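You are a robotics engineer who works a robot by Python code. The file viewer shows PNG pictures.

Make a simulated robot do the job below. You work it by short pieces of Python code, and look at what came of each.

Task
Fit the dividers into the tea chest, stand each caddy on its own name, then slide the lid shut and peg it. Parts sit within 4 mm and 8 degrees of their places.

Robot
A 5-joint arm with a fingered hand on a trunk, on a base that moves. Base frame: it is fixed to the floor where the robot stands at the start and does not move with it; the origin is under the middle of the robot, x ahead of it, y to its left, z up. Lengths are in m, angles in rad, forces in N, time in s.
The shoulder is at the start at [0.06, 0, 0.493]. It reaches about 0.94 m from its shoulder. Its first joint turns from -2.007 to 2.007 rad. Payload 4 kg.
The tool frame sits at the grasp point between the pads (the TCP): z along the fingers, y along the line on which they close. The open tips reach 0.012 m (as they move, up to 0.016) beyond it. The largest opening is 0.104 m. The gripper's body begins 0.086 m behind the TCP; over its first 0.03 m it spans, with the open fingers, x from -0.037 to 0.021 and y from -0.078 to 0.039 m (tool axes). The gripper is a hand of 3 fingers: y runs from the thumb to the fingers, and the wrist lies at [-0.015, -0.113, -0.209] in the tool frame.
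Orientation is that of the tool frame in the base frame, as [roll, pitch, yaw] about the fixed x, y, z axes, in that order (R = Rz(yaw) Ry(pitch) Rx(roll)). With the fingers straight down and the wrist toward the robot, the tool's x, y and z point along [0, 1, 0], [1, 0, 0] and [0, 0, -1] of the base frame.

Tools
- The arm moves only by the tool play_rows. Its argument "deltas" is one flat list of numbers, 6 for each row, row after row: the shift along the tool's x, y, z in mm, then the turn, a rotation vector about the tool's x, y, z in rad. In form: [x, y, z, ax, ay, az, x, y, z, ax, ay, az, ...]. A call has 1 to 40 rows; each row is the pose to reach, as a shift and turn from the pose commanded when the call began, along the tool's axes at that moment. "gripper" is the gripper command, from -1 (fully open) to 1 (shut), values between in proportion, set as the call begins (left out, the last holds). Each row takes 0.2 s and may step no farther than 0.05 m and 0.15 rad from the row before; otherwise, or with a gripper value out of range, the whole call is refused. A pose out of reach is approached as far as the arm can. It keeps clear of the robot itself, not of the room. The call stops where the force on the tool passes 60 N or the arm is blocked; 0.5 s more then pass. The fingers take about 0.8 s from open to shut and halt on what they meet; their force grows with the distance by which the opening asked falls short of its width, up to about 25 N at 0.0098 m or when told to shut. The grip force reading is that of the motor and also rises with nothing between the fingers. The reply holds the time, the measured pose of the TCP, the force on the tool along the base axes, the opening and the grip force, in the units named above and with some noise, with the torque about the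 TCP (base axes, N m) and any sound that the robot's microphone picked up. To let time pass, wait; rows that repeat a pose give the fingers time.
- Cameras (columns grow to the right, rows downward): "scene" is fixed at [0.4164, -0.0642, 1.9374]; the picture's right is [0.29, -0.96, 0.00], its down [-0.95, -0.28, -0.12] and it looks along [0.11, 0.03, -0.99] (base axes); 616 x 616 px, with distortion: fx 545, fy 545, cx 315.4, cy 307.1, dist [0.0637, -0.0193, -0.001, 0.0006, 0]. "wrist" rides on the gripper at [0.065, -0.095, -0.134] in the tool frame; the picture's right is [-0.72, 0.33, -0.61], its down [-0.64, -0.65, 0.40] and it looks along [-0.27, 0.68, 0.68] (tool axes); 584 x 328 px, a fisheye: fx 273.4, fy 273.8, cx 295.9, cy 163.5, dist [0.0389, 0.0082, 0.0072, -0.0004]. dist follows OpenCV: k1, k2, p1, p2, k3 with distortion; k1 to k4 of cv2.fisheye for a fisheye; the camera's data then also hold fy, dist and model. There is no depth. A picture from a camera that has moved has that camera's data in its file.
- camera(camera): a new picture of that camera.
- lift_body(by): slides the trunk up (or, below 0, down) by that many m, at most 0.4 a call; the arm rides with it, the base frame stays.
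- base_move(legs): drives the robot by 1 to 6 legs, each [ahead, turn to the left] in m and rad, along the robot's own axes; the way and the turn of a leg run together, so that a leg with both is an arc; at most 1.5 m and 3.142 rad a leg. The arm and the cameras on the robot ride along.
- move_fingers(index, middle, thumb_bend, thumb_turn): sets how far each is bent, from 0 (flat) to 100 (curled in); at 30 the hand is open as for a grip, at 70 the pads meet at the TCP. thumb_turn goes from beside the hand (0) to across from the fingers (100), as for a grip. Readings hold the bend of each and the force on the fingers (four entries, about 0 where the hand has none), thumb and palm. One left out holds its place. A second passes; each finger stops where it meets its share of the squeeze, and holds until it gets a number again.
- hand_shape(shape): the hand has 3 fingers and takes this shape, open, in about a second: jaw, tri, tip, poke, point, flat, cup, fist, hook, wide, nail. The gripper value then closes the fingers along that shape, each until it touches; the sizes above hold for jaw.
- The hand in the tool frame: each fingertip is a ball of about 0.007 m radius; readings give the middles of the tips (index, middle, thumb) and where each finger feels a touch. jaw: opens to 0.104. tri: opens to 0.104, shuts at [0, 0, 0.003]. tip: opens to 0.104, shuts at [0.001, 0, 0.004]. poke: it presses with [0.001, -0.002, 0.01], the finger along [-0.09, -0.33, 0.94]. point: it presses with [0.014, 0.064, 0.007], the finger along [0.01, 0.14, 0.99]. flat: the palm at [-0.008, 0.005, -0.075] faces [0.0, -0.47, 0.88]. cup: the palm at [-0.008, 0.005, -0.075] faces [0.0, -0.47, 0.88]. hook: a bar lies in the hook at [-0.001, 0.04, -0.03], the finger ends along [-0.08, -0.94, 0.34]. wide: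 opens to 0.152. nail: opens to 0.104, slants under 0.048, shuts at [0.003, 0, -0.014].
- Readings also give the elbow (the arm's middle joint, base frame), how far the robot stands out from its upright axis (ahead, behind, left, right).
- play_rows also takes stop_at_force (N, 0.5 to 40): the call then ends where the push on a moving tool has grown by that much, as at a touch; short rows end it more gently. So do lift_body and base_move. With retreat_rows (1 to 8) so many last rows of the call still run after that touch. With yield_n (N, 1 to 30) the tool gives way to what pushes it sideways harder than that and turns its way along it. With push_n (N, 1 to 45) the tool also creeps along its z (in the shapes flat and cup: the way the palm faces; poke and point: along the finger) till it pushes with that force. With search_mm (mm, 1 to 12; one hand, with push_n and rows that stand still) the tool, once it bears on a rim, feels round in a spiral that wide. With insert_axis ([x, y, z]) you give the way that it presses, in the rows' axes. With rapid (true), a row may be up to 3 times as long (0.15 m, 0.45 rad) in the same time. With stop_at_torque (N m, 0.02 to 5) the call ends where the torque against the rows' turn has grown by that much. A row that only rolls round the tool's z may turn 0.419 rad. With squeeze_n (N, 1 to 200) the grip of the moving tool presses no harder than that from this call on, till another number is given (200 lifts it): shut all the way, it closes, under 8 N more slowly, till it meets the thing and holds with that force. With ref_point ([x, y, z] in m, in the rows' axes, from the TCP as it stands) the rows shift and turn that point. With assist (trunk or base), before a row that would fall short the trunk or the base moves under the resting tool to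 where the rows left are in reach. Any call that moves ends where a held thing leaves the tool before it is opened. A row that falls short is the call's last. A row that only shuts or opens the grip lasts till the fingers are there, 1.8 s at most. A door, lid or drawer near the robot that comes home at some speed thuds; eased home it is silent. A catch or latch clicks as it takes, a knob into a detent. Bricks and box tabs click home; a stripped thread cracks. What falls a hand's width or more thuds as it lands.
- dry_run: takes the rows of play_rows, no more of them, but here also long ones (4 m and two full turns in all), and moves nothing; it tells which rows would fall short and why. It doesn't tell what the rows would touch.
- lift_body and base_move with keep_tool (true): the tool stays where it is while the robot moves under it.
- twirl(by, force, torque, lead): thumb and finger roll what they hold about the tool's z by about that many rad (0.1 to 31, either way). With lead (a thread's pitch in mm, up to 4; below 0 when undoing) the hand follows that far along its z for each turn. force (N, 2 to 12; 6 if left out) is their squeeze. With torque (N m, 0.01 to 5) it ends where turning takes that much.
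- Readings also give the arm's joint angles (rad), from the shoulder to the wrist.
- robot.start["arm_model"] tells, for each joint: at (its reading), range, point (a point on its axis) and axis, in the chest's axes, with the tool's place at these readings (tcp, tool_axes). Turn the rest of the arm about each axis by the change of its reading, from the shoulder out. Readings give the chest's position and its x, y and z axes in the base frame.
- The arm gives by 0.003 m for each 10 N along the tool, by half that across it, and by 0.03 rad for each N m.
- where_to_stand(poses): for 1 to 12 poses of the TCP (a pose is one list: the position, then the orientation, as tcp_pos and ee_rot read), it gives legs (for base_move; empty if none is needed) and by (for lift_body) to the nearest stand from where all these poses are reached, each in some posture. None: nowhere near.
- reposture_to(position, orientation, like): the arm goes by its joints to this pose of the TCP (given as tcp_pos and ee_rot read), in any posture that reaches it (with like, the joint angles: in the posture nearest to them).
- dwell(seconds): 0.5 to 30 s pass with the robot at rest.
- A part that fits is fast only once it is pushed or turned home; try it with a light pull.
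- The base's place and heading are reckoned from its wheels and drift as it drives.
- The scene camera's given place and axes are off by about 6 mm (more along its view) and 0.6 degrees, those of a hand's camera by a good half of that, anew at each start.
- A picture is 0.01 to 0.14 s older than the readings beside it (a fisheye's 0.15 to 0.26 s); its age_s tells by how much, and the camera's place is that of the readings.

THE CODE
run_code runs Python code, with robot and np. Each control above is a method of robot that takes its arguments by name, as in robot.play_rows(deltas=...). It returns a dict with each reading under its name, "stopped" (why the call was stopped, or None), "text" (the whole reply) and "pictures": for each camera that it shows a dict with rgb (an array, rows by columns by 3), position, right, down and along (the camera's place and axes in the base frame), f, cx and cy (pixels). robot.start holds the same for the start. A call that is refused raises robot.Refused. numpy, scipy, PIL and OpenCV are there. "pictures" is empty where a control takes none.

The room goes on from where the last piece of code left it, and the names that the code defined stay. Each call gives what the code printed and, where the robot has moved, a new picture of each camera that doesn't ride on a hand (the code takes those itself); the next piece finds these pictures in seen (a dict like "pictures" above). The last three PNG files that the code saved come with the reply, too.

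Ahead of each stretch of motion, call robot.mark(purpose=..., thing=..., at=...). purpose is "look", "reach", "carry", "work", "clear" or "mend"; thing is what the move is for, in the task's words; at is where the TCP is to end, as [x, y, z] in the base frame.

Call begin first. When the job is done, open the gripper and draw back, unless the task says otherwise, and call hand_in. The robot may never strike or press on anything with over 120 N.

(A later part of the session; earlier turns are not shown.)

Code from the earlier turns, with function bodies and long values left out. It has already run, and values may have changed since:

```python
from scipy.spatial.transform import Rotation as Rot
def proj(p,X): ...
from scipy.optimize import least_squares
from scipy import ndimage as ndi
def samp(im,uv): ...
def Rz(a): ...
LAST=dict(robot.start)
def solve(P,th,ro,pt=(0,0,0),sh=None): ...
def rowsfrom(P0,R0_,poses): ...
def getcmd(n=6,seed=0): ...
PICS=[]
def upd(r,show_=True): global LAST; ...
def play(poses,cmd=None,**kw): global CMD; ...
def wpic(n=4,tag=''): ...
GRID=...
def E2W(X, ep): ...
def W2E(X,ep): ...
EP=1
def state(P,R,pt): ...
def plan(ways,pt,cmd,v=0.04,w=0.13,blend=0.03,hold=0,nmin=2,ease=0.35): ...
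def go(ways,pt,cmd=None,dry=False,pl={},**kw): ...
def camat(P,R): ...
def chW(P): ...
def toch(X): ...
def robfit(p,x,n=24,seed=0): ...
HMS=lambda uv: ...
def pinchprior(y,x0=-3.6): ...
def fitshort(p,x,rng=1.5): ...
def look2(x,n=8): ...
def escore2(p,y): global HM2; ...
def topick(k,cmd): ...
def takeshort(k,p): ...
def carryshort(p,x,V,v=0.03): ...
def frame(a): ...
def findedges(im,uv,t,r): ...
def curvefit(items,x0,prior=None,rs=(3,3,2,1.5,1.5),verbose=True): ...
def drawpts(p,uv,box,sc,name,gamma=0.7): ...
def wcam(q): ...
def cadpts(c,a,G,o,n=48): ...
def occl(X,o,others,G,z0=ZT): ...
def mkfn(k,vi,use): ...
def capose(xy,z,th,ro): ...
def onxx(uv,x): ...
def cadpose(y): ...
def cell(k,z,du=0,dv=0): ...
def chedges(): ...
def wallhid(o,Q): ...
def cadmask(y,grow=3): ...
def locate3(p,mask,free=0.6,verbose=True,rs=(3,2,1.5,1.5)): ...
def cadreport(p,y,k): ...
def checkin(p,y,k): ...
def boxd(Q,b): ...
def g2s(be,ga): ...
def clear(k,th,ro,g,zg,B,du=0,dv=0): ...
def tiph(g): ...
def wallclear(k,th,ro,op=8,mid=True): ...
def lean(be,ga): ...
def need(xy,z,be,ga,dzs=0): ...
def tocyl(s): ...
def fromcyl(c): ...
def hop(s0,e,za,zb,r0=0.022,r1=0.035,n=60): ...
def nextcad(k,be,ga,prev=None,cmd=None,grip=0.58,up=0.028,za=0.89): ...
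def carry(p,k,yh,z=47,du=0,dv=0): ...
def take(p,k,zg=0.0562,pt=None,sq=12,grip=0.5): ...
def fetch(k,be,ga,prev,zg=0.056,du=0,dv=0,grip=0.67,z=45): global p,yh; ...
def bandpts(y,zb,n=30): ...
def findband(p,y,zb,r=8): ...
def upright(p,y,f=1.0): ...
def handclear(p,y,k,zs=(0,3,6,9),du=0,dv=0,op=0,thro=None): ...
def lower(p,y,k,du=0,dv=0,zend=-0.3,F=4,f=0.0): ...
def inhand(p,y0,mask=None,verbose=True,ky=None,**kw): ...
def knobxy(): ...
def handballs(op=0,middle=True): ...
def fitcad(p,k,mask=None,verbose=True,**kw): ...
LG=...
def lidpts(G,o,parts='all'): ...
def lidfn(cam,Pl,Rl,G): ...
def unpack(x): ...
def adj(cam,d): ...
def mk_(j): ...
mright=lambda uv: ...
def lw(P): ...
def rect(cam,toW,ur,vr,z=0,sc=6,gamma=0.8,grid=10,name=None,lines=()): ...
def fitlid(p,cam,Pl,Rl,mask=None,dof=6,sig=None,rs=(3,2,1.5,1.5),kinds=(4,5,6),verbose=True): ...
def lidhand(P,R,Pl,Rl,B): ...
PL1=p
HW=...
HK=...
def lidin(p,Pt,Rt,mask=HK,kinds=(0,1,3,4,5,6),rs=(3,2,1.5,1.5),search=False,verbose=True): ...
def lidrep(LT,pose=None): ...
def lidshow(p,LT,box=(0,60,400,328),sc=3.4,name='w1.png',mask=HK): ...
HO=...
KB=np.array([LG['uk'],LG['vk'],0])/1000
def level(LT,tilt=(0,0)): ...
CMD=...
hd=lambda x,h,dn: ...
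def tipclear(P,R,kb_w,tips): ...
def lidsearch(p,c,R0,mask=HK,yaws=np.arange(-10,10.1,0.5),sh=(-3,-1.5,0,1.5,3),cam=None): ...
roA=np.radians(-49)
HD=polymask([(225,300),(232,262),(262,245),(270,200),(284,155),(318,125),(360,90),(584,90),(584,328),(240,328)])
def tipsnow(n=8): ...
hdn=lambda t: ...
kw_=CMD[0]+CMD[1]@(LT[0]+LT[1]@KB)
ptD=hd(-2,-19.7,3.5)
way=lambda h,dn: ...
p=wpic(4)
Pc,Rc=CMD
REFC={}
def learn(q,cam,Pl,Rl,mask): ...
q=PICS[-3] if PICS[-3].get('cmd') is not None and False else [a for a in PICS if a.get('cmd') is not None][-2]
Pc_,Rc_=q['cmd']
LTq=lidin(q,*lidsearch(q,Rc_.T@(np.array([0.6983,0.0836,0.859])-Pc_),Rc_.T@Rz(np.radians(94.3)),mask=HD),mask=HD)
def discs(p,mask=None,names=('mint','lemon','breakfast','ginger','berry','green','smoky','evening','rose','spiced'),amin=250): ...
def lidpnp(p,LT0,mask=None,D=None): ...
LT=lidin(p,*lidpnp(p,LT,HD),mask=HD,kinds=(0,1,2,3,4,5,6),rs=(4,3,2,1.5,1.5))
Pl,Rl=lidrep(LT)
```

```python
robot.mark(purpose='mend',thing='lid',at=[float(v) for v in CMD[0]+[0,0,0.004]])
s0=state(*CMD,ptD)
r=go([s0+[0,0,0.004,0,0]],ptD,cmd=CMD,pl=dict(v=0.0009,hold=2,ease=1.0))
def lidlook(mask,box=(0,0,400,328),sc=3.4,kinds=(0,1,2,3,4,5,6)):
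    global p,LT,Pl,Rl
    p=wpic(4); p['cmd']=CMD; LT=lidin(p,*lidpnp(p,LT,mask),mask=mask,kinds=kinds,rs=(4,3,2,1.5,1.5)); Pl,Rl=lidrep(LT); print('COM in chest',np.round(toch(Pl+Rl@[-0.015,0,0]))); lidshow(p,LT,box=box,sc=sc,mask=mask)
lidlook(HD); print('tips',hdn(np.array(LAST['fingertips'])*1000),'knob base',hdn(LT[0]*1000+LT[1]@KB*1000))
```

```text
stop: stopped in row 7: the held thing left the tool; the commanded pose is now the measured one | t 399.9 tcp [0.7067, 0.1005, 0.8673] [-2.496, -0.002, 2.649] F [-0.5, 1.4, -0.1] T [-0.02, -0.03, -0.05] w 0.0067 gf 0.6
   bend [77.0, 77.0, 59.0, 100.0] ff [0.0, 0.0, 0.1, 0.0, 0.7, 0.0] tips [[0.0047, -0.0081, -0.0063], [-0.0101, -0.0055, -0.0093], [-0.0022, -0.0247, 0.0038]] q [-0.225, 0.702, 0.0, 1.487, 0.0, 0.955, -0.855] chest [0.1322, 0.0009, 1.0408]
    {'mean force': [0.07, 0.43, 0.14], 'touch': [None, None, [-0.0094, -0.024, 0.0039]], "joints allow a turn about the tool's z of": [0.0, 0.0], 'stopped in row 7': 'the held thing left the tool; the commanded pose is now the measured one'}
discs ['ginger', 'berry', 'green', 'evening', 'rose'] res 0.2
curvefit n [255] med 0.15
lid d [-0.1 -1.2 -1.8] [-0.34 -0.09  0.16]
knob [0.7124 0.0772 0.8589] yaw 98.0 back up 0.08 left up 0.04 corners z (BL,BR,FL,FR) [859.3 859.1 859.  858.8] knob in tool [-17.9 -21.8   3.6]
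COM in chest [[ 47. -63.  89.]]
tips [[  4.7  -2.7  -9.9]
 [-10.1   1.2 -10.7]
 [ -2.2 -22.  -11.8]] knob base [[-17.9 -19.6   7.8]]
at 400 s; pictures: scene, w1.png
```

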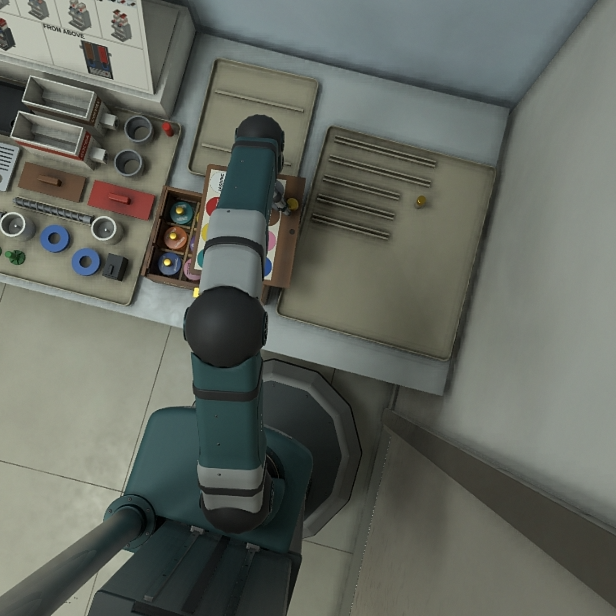

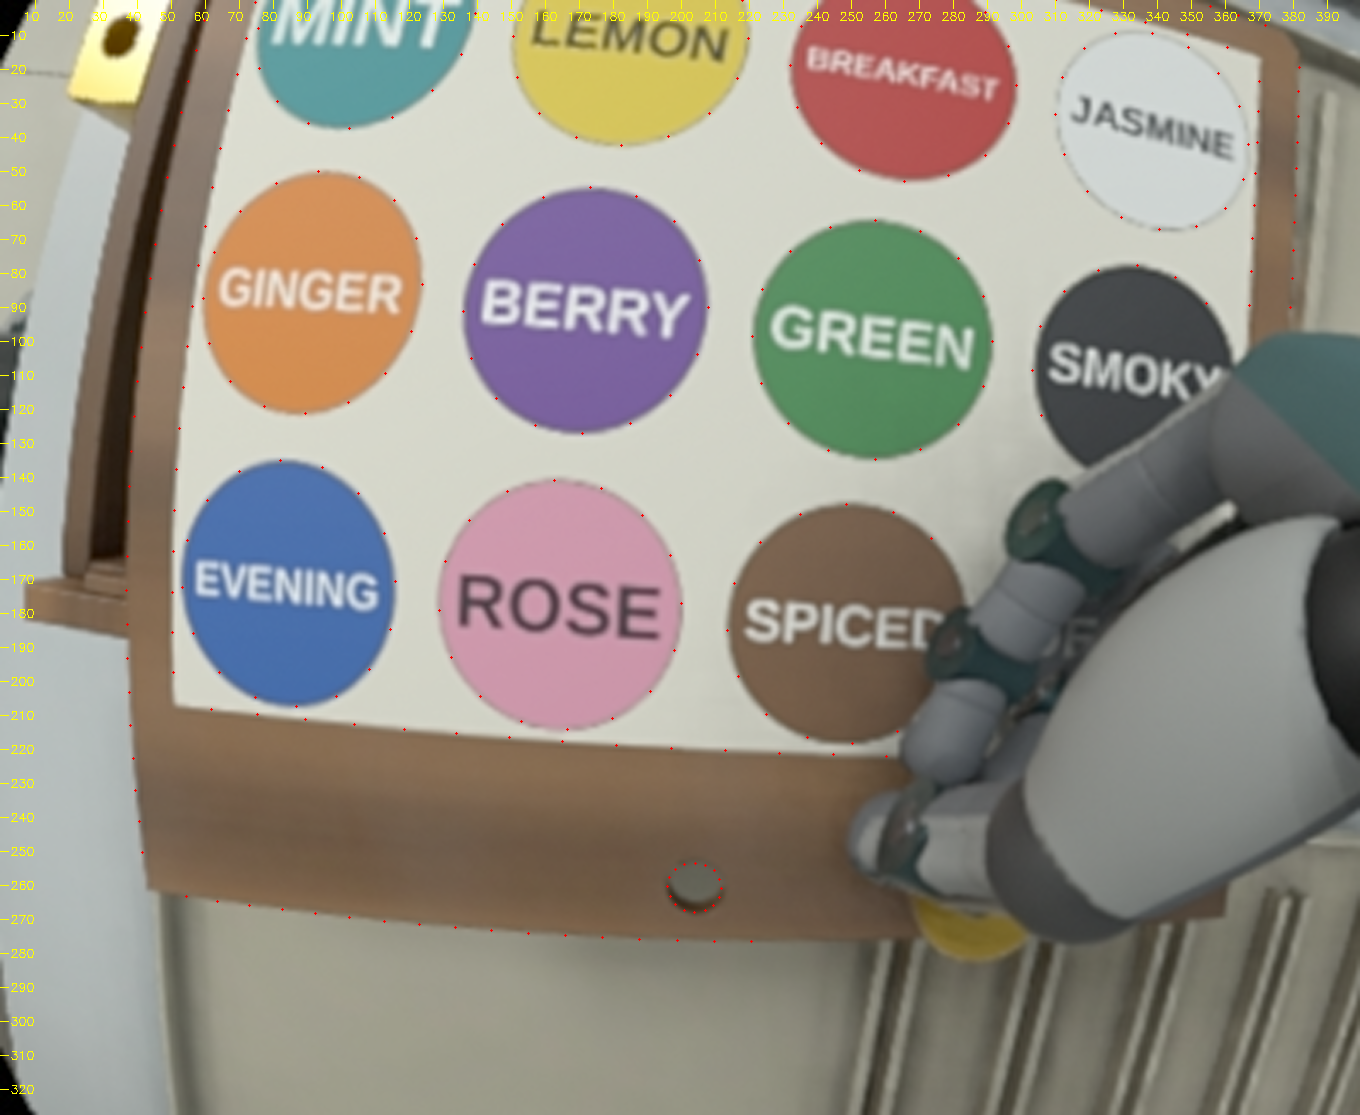

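```python
CMD=getcmd()[:2]; Pl,Rl=lidrep(LT)
def swing(be,gp=14):
    be,gp=np.radians([be,gp]); g=np.array([-np.sin(be)*np.cos(gp),np.sin(gp),np.cos(be)*np.cos(gp)])
    return g2s(-np.arcsin(g[0]),np.arctan2(-g[1],g[2]))[:2]
PTT=np.array([0.0003,-0.0006,0.0035])
kw_=W2E(Pl+Rl@KB,EP); haz=lambda R:np.degrees(np.arctan2(R[1,1],R[0,1]))
for be in(-33,-31,-15,0,15,31,33):
    th,ro=swing(be); P,R,az=solve(kw_+[0,0,0.0165],th,ro,PTT); print(be,np.round(np.degrees([th,ro,az]),1),'h',round(haz(R),1))
B0=-32; thS,roS=swing(B0); s0=state(*CMD,PTT); eS=np.r_[kw_+[0,0,0.0165+0.03],thS,roS]
W=[s0+[0,0,0.03,0,0],eS]; poses=plan(W,PTT,CMD,v=0.02,w=0.14,blend=0.012)
tips=[(4.7,-8,-6.3),(-10,-5.5,-9.3),(-2,-24.7,3.8),(-6,9,-10)]
for q in poses: print(np.round(q[0],3),tipclear(*q,kw_,tips))
print(tipclear(*poses[-1],kw_,[(0.2,58.5,2.6),(0.6,-57.7,2.1),(0,30,7),(0,10,4),(0,-30,6)]))
```

```text
knob [0.7123 0.0756 0.8599] yaw 97.91 back up 0.07 left up 0.1 corners z (BL,BR,FL,FR) [860.4 860.  860.1 859.7] knob in tool [-17.9 -21.8   3.6]
-33 [142.7 -60.7  10.8] h 56.7
-31 [144.1 -58.4  10.7] h 55.2
-15 [153.4 -34.1   9. ] h 36.5
0 [157.    0.    6.4] h 6.4
15 [153.4  34.1   4.4] h -23.1
31 [144.1  58.4   3.7] h -40.8
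33 [142.7  60.7   3.6] h -42.2
[0.706 0.1   0.875] [-1.2  9.5]
[0.706 0.1   0.887] [ 8.8 21.4]
[0.706 0.098 0.898] [19.2 33.7]
[0.707 0.094 0.901] [19.2 37.4]
[0.708 0.089 0.903] [20.2 40.9]
[0.709 0.085 0.905] [21.1 43.4]
[0.71  0.081 0.907] [22.  44.1]
[0.711 0.078 0.908] [22.7 44.6]
[0.712 0.077 0.909] [23.1 45. ]
[12.7 24.7]
at 400 s; pictures: scene
```

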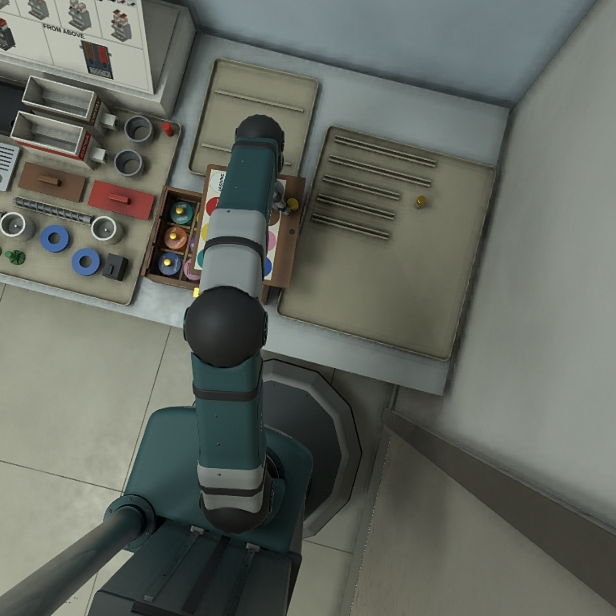

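```python
B0=-29; thS,roS=swing(B0); s0=state(*CMD,PTT); eS=np.r_[kw_+[0,0,0.0165+0.026],thS,roS]; ox=np.r_[CMD[1][:,0]*0.003,0,0]
robot.mark(purpose='mend',thing='lid',at=[float(v) for v in solve(kw_+[0,0,0.0165],thS,roS,PTT)[0]])
r=go([s0+ox+[0,0,0.028,0,0],eS],PTT,cmd=CMD,pl=dict(v=0.02,w=0.14,blend=0.012))
r=upd(robot.hand_shape(shape='tip')); MID=False
lidlook(HW,box=(0,0,584,328),sc=2.6)
```

```text
stop: None | t 402.0 tcp [0.7123, 0.0769, 0.9039] [-2.859, 0.487, 2.641] F [0.1, 0.3, 0.1] T [-0.01, 0.01, 0.01] w 0.0033 gf 0.0
   bend [77.0, 77.0, 62.0, 100.0] ff [0.0, 0.0, 0.0, 0.0, 0.0, 0.1] tips [[0.0047, -0.0081, -0.0063], [-0.0101, -0.0055, -0.0093], [0.0003, -0.0217, 0.0029]] q [-0.185, 0.34, 0.0, 2.044, 0.0, 0.159, -0.976] chest [0.1323, 0.0008, 1.0408]
    {"joints allow a turn about the tool's z of": [0.0, 0.0]}
stop: None | t 402.9 tcp [0.7119, 0.0769, 0.9039] [-2.864, 0.489, 2.638] F [-0.3, -0.9, 0.5] T [-0.01, 0.0, 0.0] w 0.1003 gf 0.2
   bend [31.0, 92.0, 32.0, 97.0] ff [0.0, 0.1, 0.1, 0.0, 0.0, 0.0] tips [[0.0017, 0.057, 0.0029], [-0.0093, -0.0044, -0.0463], [0.0013, -0.0566, 0.0019]] q [-0.185, 0.339, 0.0, 2.049, 0.0, 0.15, -0.976] chest [0.1322, 0.0008, 1.0408]
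discs ['green', 'rose'] res 0.3
curvefit n [87] med 0.4
lid d [-0.9 -0.2  0.9] [2.09 0.08 0.54]
knob [0.7144 0.0741 0.8626] yaw 99.84 back up 4.22 left up -32.54 corners z (BL,BR,FL,FR) [783.1 912.6 768.3 897.7] knob in tool [16.3 -2.5 24.7]
COM in chest [[ 55. -65.  70.]]
at 403 s; pictures: scene, w1.png
```

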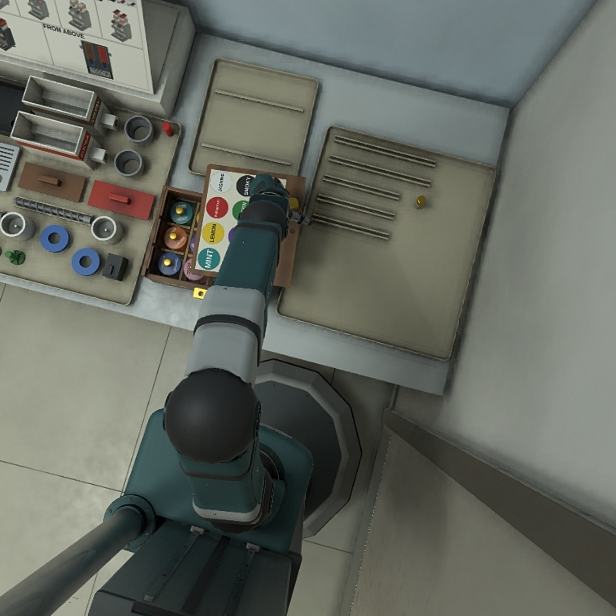

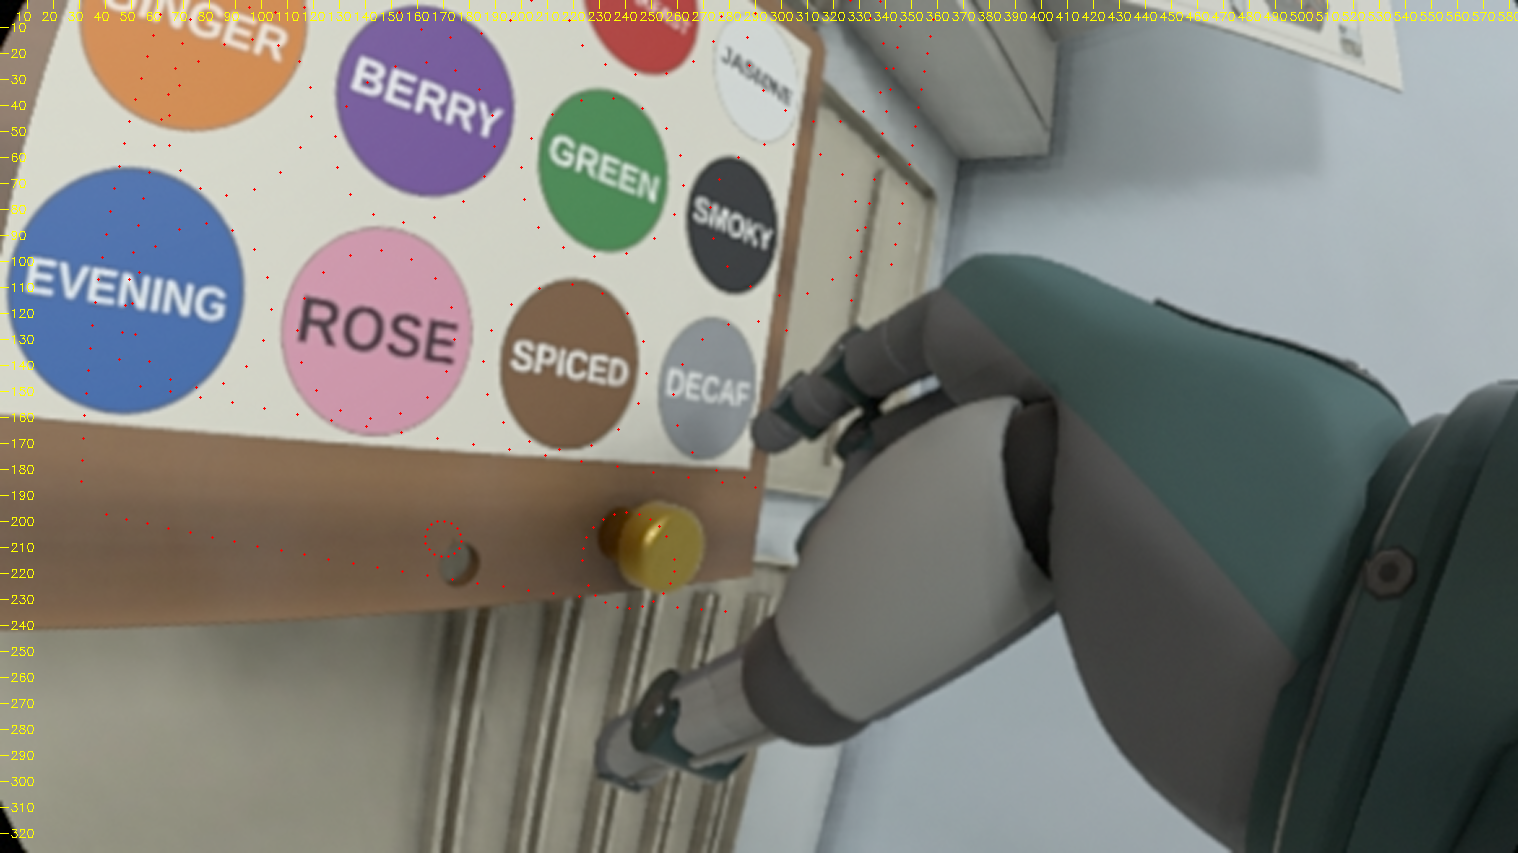

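```python
def lidguess(kw,yaw):
    Pc,Rc=CMD; R=Rc.T@Rz(np.radians(yaw)); return Rc.T@(np.array(kw)-Pc)-R@KB,R
def lidlook(mask,guess=None,box=(0,0,400,328),sc=3.4,kinds=(0,1,2,3,4,5,6),new=True):
    global p,LT,Pl,Rl
    if new: p=wpic(4); p['cmd']=CMD
    G0=guess or LT; D=discs(p,mask)
    G0=lidpnp(p,G0,mask,D) if len(D)>=4 else lidsearch(p,G0[0]+G0[1]@KB,G0[1],mask=mask)
    LT=lidin(p,*G0,mask=mask,kinds=kinds,rs=(4,3,2,1.5,1.5)); Pl,Rl=lidrep(LT); print('COM in chest',np.round(toch(Pl+Rl@[-0.015,0,0]))); lidshow(p,LT,box=box,sc=sc,mask=mask)
lidlook(HW,lidguess(kw_,98),new=False)
```

```text
search (np.float64(0.0), -1.5, -3)
curvefit n [246] med 0.21
lid d [ 1.2 -0.6 -0.3] [-0.11 -0.   -0.7 ]
knob [0.7151 0.0755 0.8596] yaw 98.65 back up -0.06 left up 0.28 corners z (BL,BR,FL,FR) [860.2 859.1 860.4 859.3] knob in tool [ 9.7  7.  25.4]
COM in chest [[ 49. -66.  90.]]
at 403 s; pictures: w1.png
```

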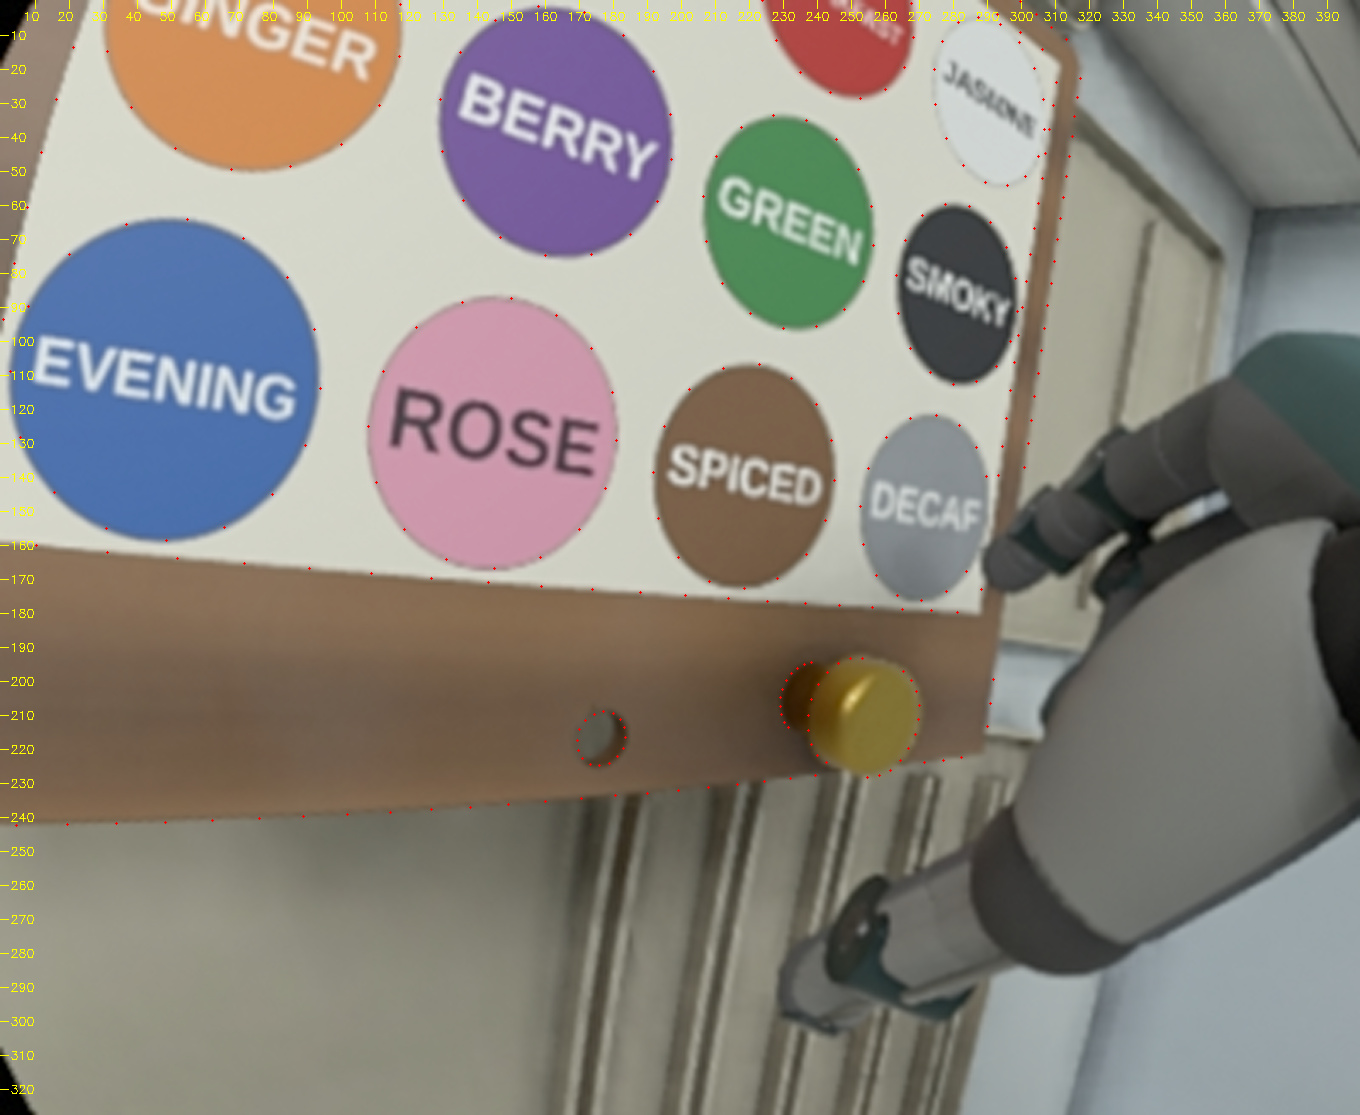

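```python
PTT=np.array([0.0006,-0.0006,0.0035]); kw_=CMD[0]+CMD[1]@(LT[0]+LT[1]@KB); gS=np.r_[kw_+[0,0,0.0165],thS,roS]
r=go([gS+[0,0,0.014,0,0],gS],PTT,cmd=CMD,pl=dict(v=0.009,blend=0.004),gripper=0.36)
r=play([CMD],CMD,gripper=1,squeeze_n=12)
lidlook(HK,lidguess(kw_,98.6),box=(0,0,400,328))
print('tips in lid frame',np.round((np.array(LAST['fingertips'])-LT[0]-LT[1]@KB)@LT[1]*1000,1))
```

```text
stop: None | t 404.4 tcp [0.7151, 0.0761, 0.8769] [-2.865, 0.489, 2.638] F [0.2, 0.3, 0.3] T [-0.01, 0.01, -0.02] w 0.0368 gf 7.0
   bend [58.0, 93.0, 54.0, 100.0] ff [0.1, 0.0, 0.0, 0.0, 0.0, 0.0] tips [[-0.0002, 0.0225, 0.0042], [-0.0093, -0.0039, -0.047], [0.0002, -0.0276, 0.0035]] q [-0.183, 0.4, 0.0, 2.051, 0.0, 0.087, -0.977] chest [0.1322, 0.0008, 1.0408]
    {"joints allow a turn about the tool's z of": [0.0, 0.0]}
stop: None | t 405.9 tcp [0.7153, 0.0758, 0.8771] [-2.864, 0.489, 2.639] F [-0.6, 1.2, -0.1] T [-0.02, 0.04, 0.01] w 0.0184 gf 12.3
   bend [64.0, 97.0, 62.0, 100.0] ff [11.0, 0.0, 0.1, 0.0, 11.0, 0.1] tips [[0.0006, 0.0136, 0.0041], [-0.0087, -0.0033, -0.0527], [0.0004, -0.0188, 0.0028]] q [-0.182, 0.4, 0.0, 2.049, 0.0, 0.089, -0.979] chest [0.1322, 0.0009, 1.0408]
    {'mean force': [-0.17, -0.06, -0.14], 'touch': [[-0.001, 0.0108, 0.0023], None, [0.0001, -0.0122, 0.0023]], "joints allow a turn about the tool's z of": [0.0, 0.0]}
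search (np.float64(-1.0), -1.5, 1.5)
curvefit n [197] med 0.22
lid d [ 0.7 -0.  -1.1] [-0.22 -0.55 -0.52]
knob [0.7141 0.0753 0.8609] yaw 98.28 back up -0.32 left up -0.24 corners z (BL,BR,FL,FR) [859.2 860.1 860.3 861.3] knob in tool [ 0.  -2.   0.8]
COM in chest [[ 49. -65.  90.]]
tips in lid frame [[  9.5 -10.9  11.2]
 [ 20.5   5.   68. ]
 [-12.4  11.4  20.2]]
at 406 s; pictures: scene, w1.png
```

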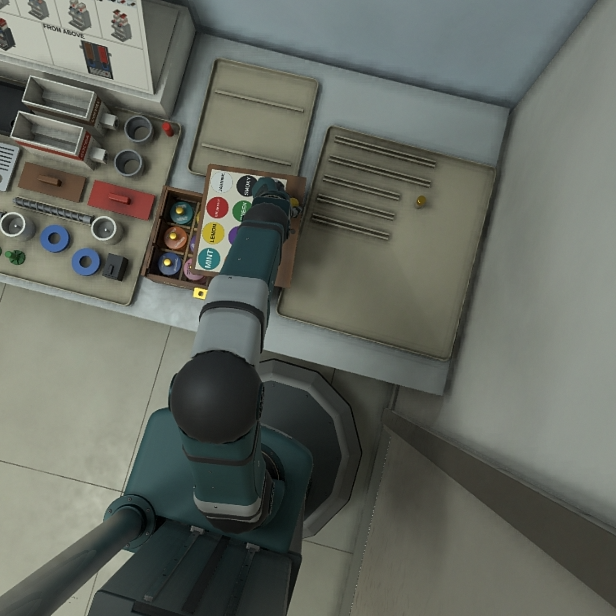

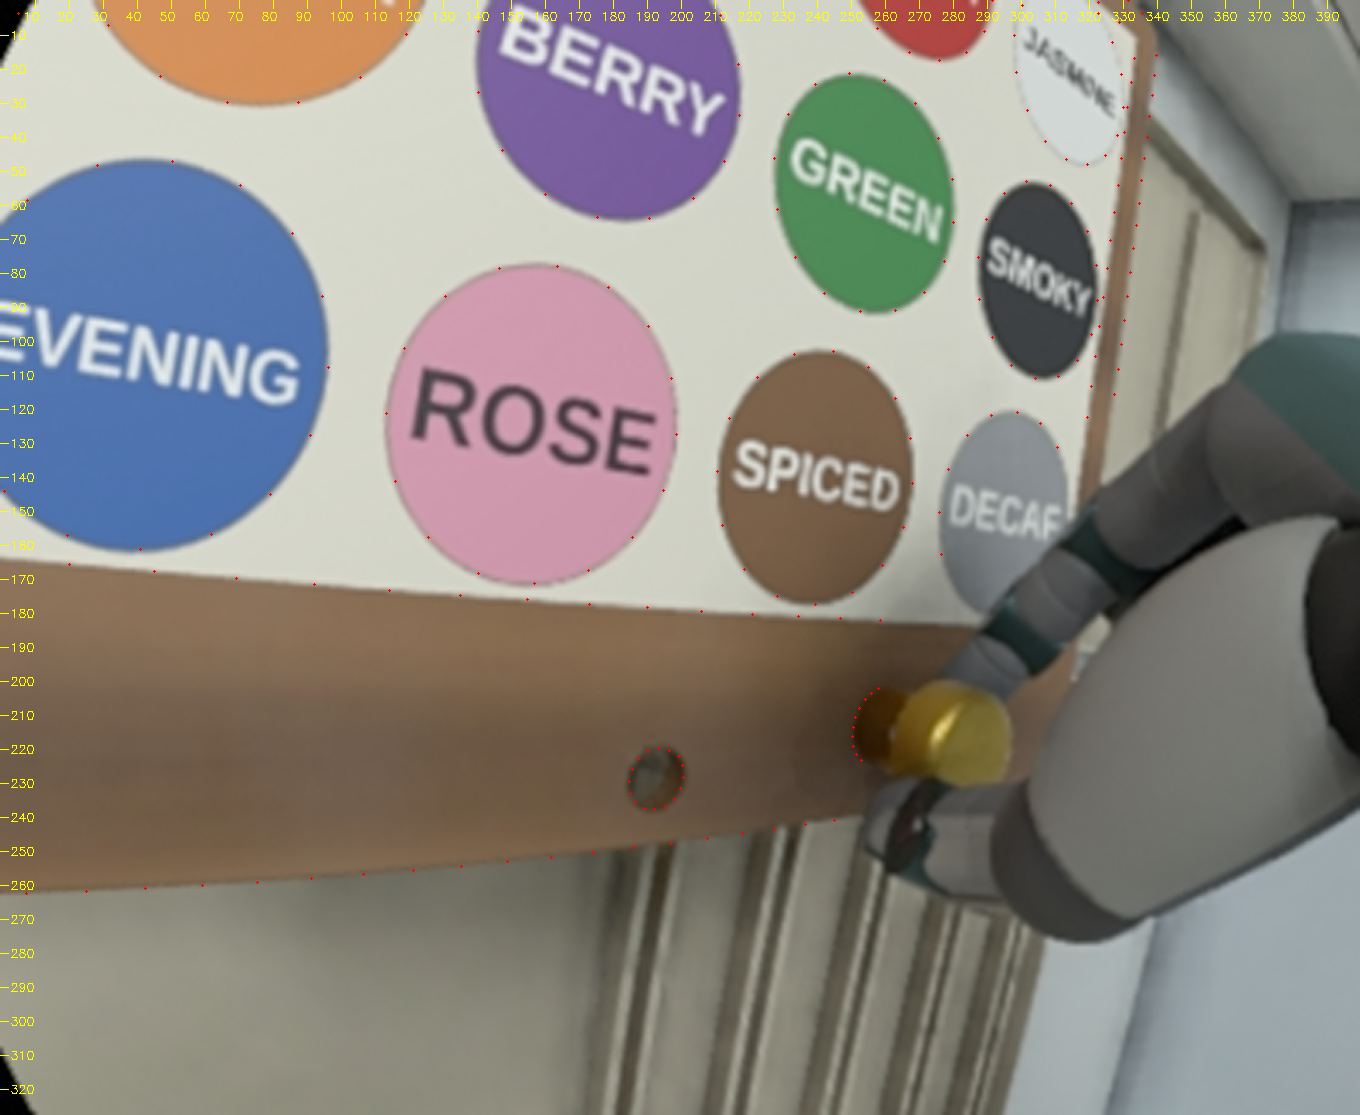

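```python
def stroke(b0,b1,com1,n=24,dry=False):
    pt=LT[0]+LT[1]@(KB+[0,0,0.0154]); P0,R0=CMD; k0=P0+R0@pt; Rl_=R0@LT[1]; y0=np.arctan2(Rl_[1,0],Rl_[0,0]); h0=haz(R0); d=np.array([-0.0833,-0.0498,0]); c0=k0-Rz(y0)@d
    c1=W2E(chW([(*com1,0)])[0],EP); c1[2]=c0[2]; W=[]
    for t in np.linspace(0,1,n+1)[1:]:
        th,ro=swing(b0+(b1-b0)*t); k=k0
        for i in range(4):
            y=y0+np.radians(haz(solve(k,th,ro,pt)[1])-h0); k=c0+(c1-c0)*t+Rz(y)@d
        W.append(np.r_[k,th,ro])
    print('yaw to',round(np.degrees(y),1),'knob',np.round(toch(E2W(k,EP)))); return W,pt,np.degrees(y)
W,pt,ye=stroke(B0,-7,(53,-68))
robot.mark(purpose='work',thing='lid',at=[0.587,0.09,0.877])
r=go(W,pt,cmd=CMD,pl=dict(v=0.02,w=0.11,blend=0.0005,hold=2))
lidlook(HK,lidguess(W[-1][:3]-[0,0,0.0154],ye),box=(0,0,400,328))
print('tips in lid frame',np.round((np.array(LAST['fingertips'])-LT[0]-LT[1]@KB)@LT[1]*1000,1))
```

```text
yaw to 64.2 knob [[  54. -165.  106.]]
stop: None | t 408.5 tcp [0.6684, 0.0506, 0.8775] [-2.894, 0.118, 1.943] F [0.3, 0.2, 0.0] T [-0.06, 0.02, 0.08] w 0.017 gf 11.9
   bend [65.0, 100.0, 62.0, 100.0] ff [11.2, 0.1, 0.0, 0.1, 11.2, 0.0] tips [[0.001, 0.012, 0.0036], [-0.0091, -0.0018, -0.0588], [0.0004, -0.0188, 0.0028]] q [-0.098, 0.358, 0.0, 2.047, 0.0, 0.323, -0.3] chest [0.1322, 0.0008, 1.0408]
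    {'mean force': [0.24, 0.04, -0.02], 'touch': [[0.0007, 0.0101, 0.0011], None, [0.0, -0.0122, 0.0025]], "joints allow a turn about the tool's z of": [0.0, 0.0]}
discs ['berry', 'green', 'smoky', 'rose'] res 0.2
curvefit n [246] med 0.18
lid d [-0.4 -0.3 -2.1] [ 1.48 -1.12  0.18]
knob [0.6668 0.0517 0.8624] yaw 71.71 back up -0.53 left up -0.89 corners z (BL,BR,FL,FR) [858.2 861.7 860.1 863.6] knob in tool [ 0.9 -1.6 -1.1]
COM in chest [[ 41. -69.  91.]]
tips in lid frame [[  7.1  -9.7  10.1]
 [  5.7 -13.7  74.6]
 [-11.5  13.3  18.5]]
at 409 s; pictures: scene, w1.png
```

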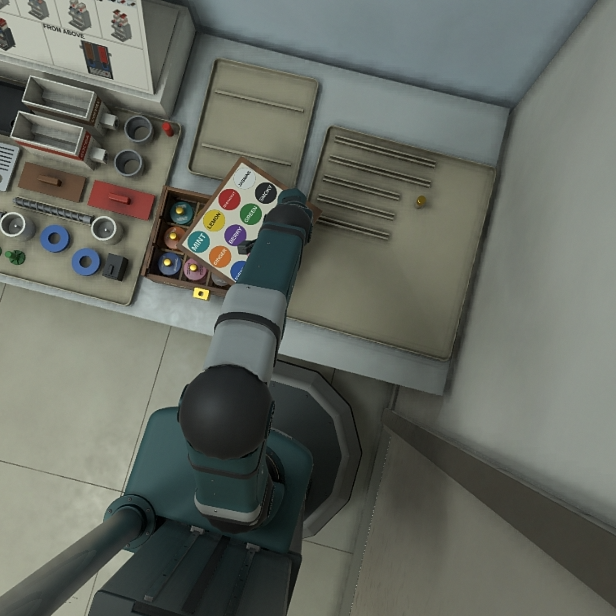

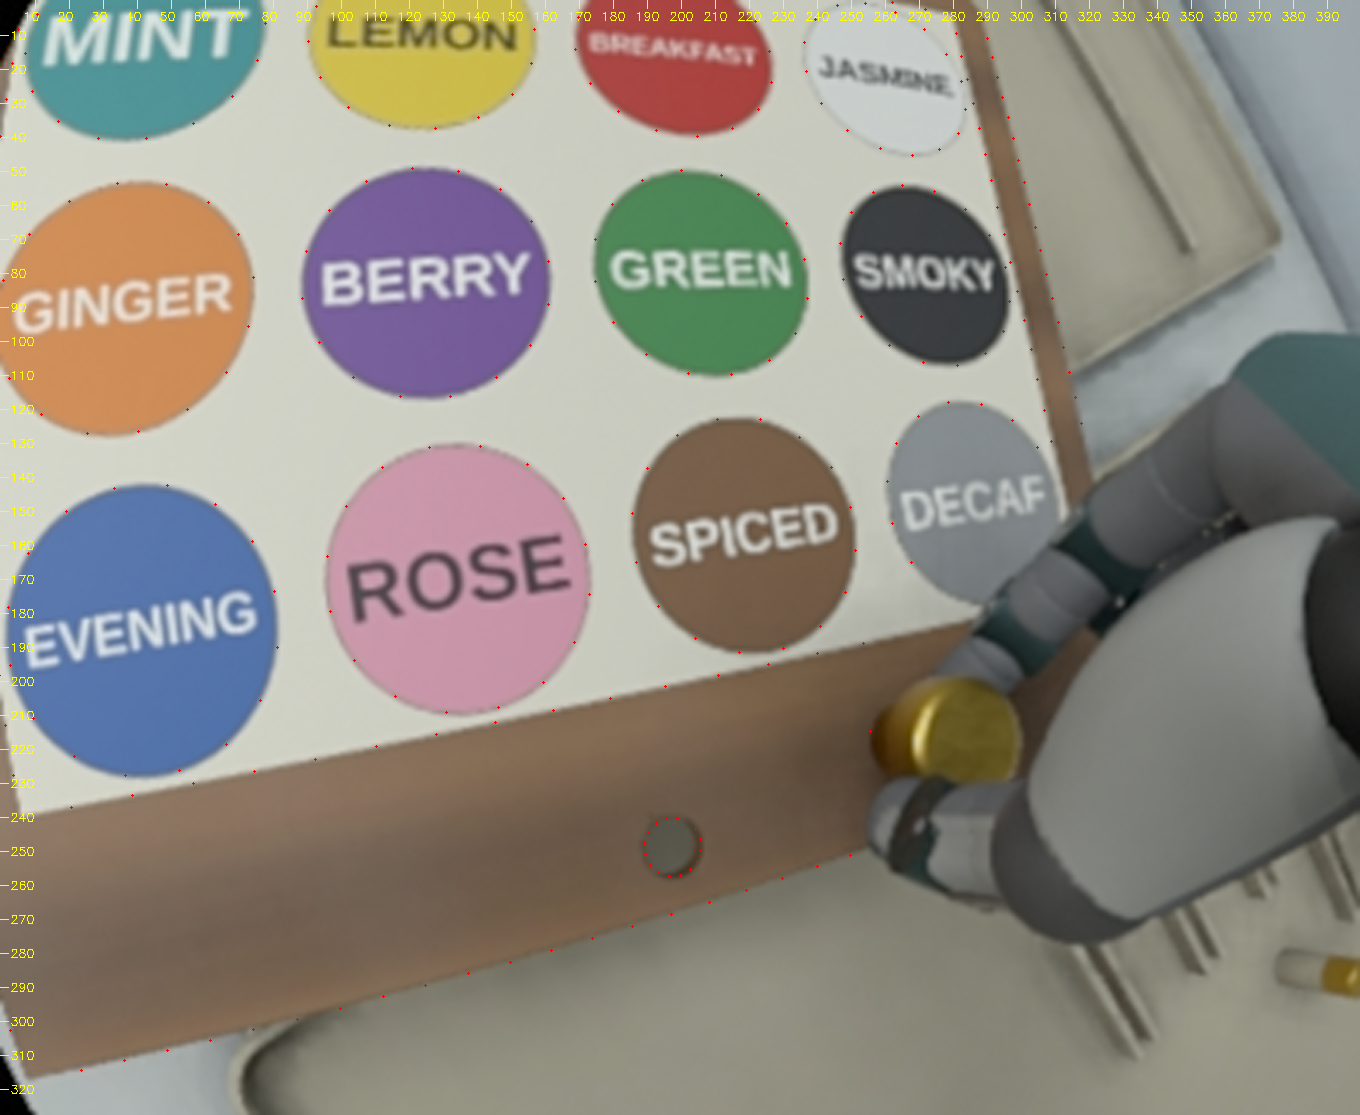

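```python
W,pt,ye=stroke(-7,34,(58,-60))
W=[w-[0,0,0.0015*(i+1)/len(W),0,0] for i,w in enumerate(W)]
r=go(W,pt,cmd=CMD,pl=dict(v=0.02,w=0.11,blend=0.0005,hold=2))
lidlook(HK,lidguess(W[-1][:3]-[0,0,0.0154],ye+5),box=(0,0,584,328),sc=2.6)
print('tips in lid frame',np.round((np.array(LAST['fingertips'])-LT[0]-LT[1]@KB)@LT[1]*1000,1))
```

```text
yaw to 12.7 knob [[ -17. -121.  108.]]
stop: None | t 413.1 tcp [0.5947, 0.0875, 0.8752] [-2.844, -0.555, 0.722] F [0.4, -0.1, 0.2] T [-0.06, 0.01, 0.01] w 0.0174 gf 5.8
   bend [65.0, 100.0, 62.0, 100.0] ff [8.7, 0.0, 0.0, 0.0, 4.5, 0.0] tips [[0.0018, 0.0137, 0.0041], [-0.0086, -0.0017, -0.0586], [0.0001, -0.0182, 0.0024]] q [-0.117, 0.148, 0.0, 2.557, 0.0, -0.211, 1.068] chest [0.1322, 0.0008, 1.0408]
    {'mean force': [-0.27, -0.45, 0.2], 'touch': [[0.0007, 0.0112, 0.0052], None, [0.0003, -0.0121, 0.0026]], "joints allow a turn about the tool's z of": [0.0, 0.0]}
search (np.float64(4.0), 3, 0)
curvefit n [347] med 0.16
lid d [-0.3 -0.9 -1.7] [0.3  0.04 0.85]
knob [0.5924 0.0907 0.8626] yaw 21.13 back up -0.43 left up 0.59 corners z (BL,BR,FL,FR) [862.9 860.5 864.4 862. ] knob in tool [ 4.7 -1.7 -1.3]
COM in chest [[ 49. -49.  92.]]
tips in lid frame [[  7.2 -11.6   8.6]
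 [-33.2 -29.1  57. ]
 [-10.   14.3  16.3]]
at 413 s; pictures: scene, w1.png
```

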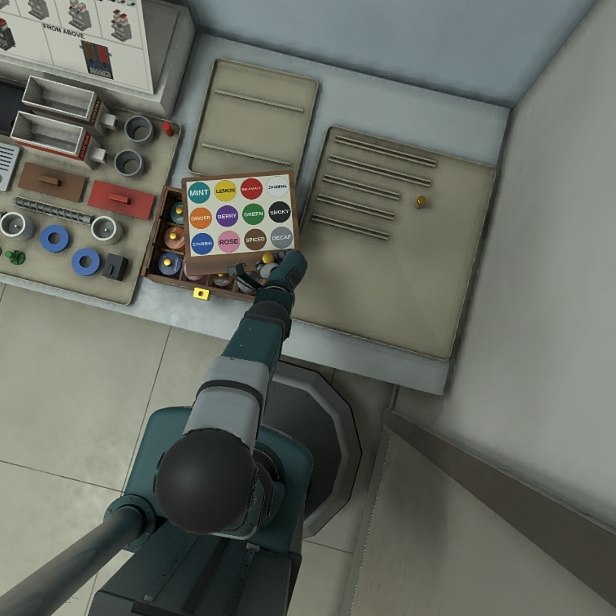

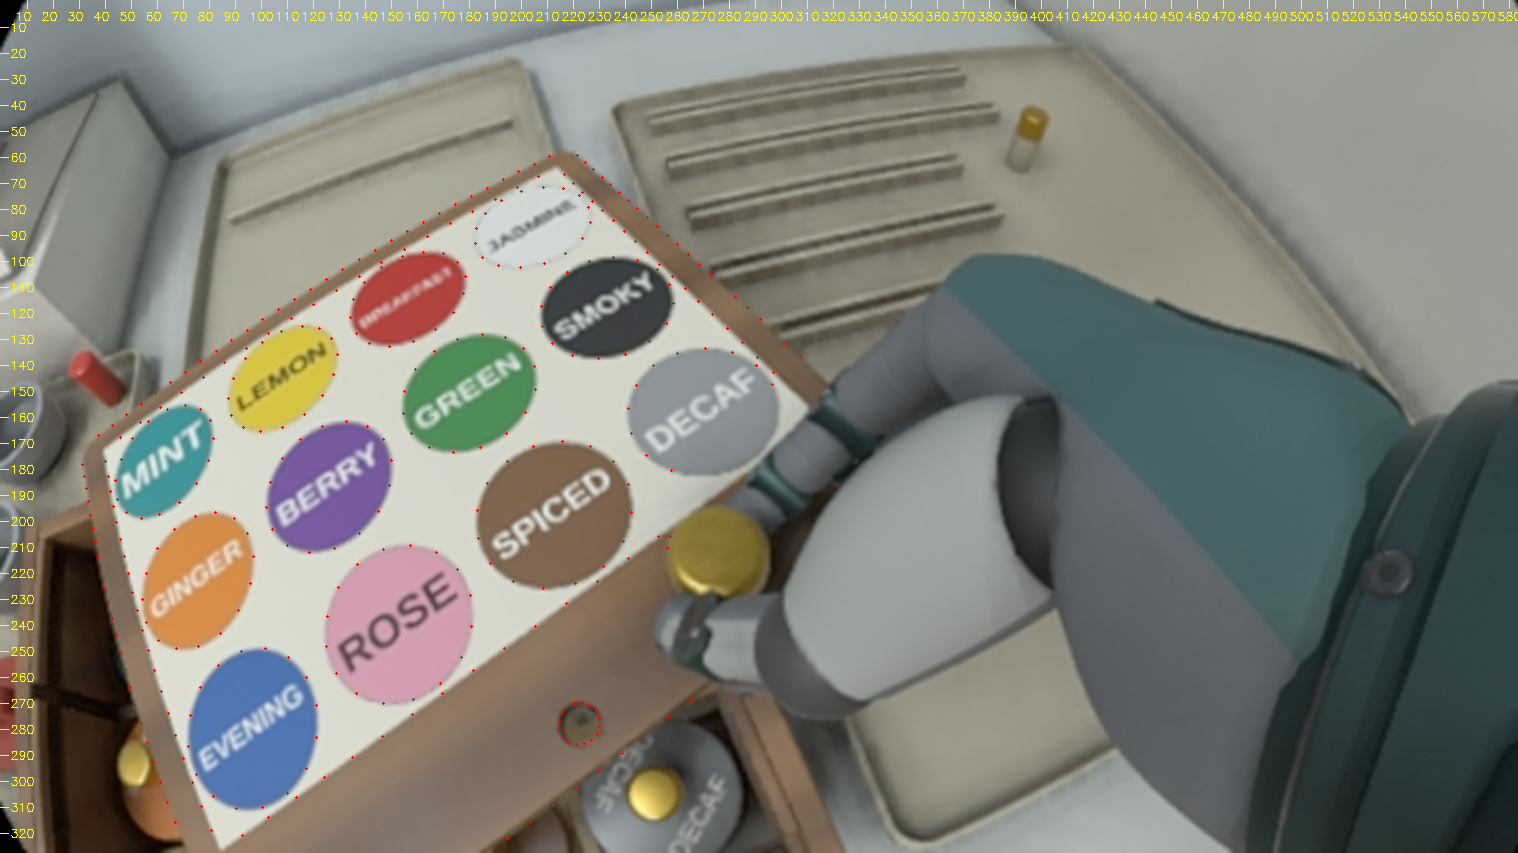

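```python
kw_=CMD[0]+CMD[1]@(LT[0]+LT[1]@KB); kw_[2]-=0.002
s0=state(*CMD,PTT); B1=-13; n=16
W=[np.r_[s0[:3]+(kw_+[0,0,0.019]-s0[:3])*min(1,t*4),swing(34+(B1-34)*t)] for t in np.linspace(0,1,n+1)[1:]]
poses=plan(W,PTT,CMD,v=0.02,w=0.14,blend=0.0005); print(len(poses),robot.dry_run(deltas=rowsfrom(*CMD,poses))['text'][:30],np.min([tipclear(*q,kw_,[(0.5,23.5,4),(0,-25,3)]) for q in poses[1:]],0))
robot.mark(purpose='reach',thing='lid',at=[float(v) for v in poses[-1][0]])
r=play([CMD],CMD,gripper=0.33)
r=go(W,PTT,cmd=CMD,pl=dict(v=0.02,w=0.14,blend=0.0005,hold=1))
lidlook(HO,lidguess(kw_,21),box=(0,0,584,328),sc=2.6)
```

```text
17 every row is in reach
fingerti [4.3 1. ]
stop: None | t 414.4 tcp [0.5956, 0.0859, 0.8768] [-2.846, -0.557, 0.722] F [-0.9, 1.2, 2.5] T [-0.02, -0.06, -0.04] w 0.0361 gf 0.1
   bend [57.0, 94.0, 57.0, 100.0] ff [2.3, 0.0, 0.1, 0.0, 0.1, 0.0] tips [[-0.0002, 0.0244, 0.0031], [-0.0089, -0.0038, -0.0482], [-0.0005, -0.0256, 0.0037]] q [-0.117, 0.147, 0.0, 2.557, 0.0, -0.211, 1.068] chest [0.132, 0.0009, 1.0409]
    {'mean force': [-0.22, 0.25, 0.48], 'touch': [[-0.0056, 0.025, 0.0109], None, None], "joints allow a turn about the tool's z of": [0.0, 0.0]}
stop: None | t 418.4 tcp [0.5976, 0.0917, 0.8823] [-2.875, 0.217, 2.3] F [0.0, 0.9, 0.9] T [-0.01, 0.0, 0.0] w 0.0347 gf 0.2
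   bend [56.0, 93.0, 57.0, 100.0] ff [0.1, 0.0, 0.0, 0.0, 0.0, 0.0] tips [[0.0005, 0.025, 0.0043], [-0.0095, -0.0042, -0.0464], [-0.0005, -0.0256, 0.0037]] q [-0.232, 0.194, 0.0, 2.283, 0.0, 0.232, -0.538] chest [0.1322, 0.0008, 1.0408]
    {"joints allow a turn about the tool's z of": [0.0, 0.0]}
search (np.float64(0.0), -1.5, -1.5)
curvefit n [179] med 0.18
lid d [ 1.   0.5 -0.8] [-0.52  0.17  0.29]
knob [0.591  0.0903 0.8599] yaw 20.8 back up 0.51 left up 0.28 corners z (BL,BR,FL,FR) [862.3 861.2 860.5 859.4] knob in tool [ 1.5 -1.6  5.4]
COM in chest [[ 48. -49.  91.]]
at 418 s; pictures: scene, w1.png
```

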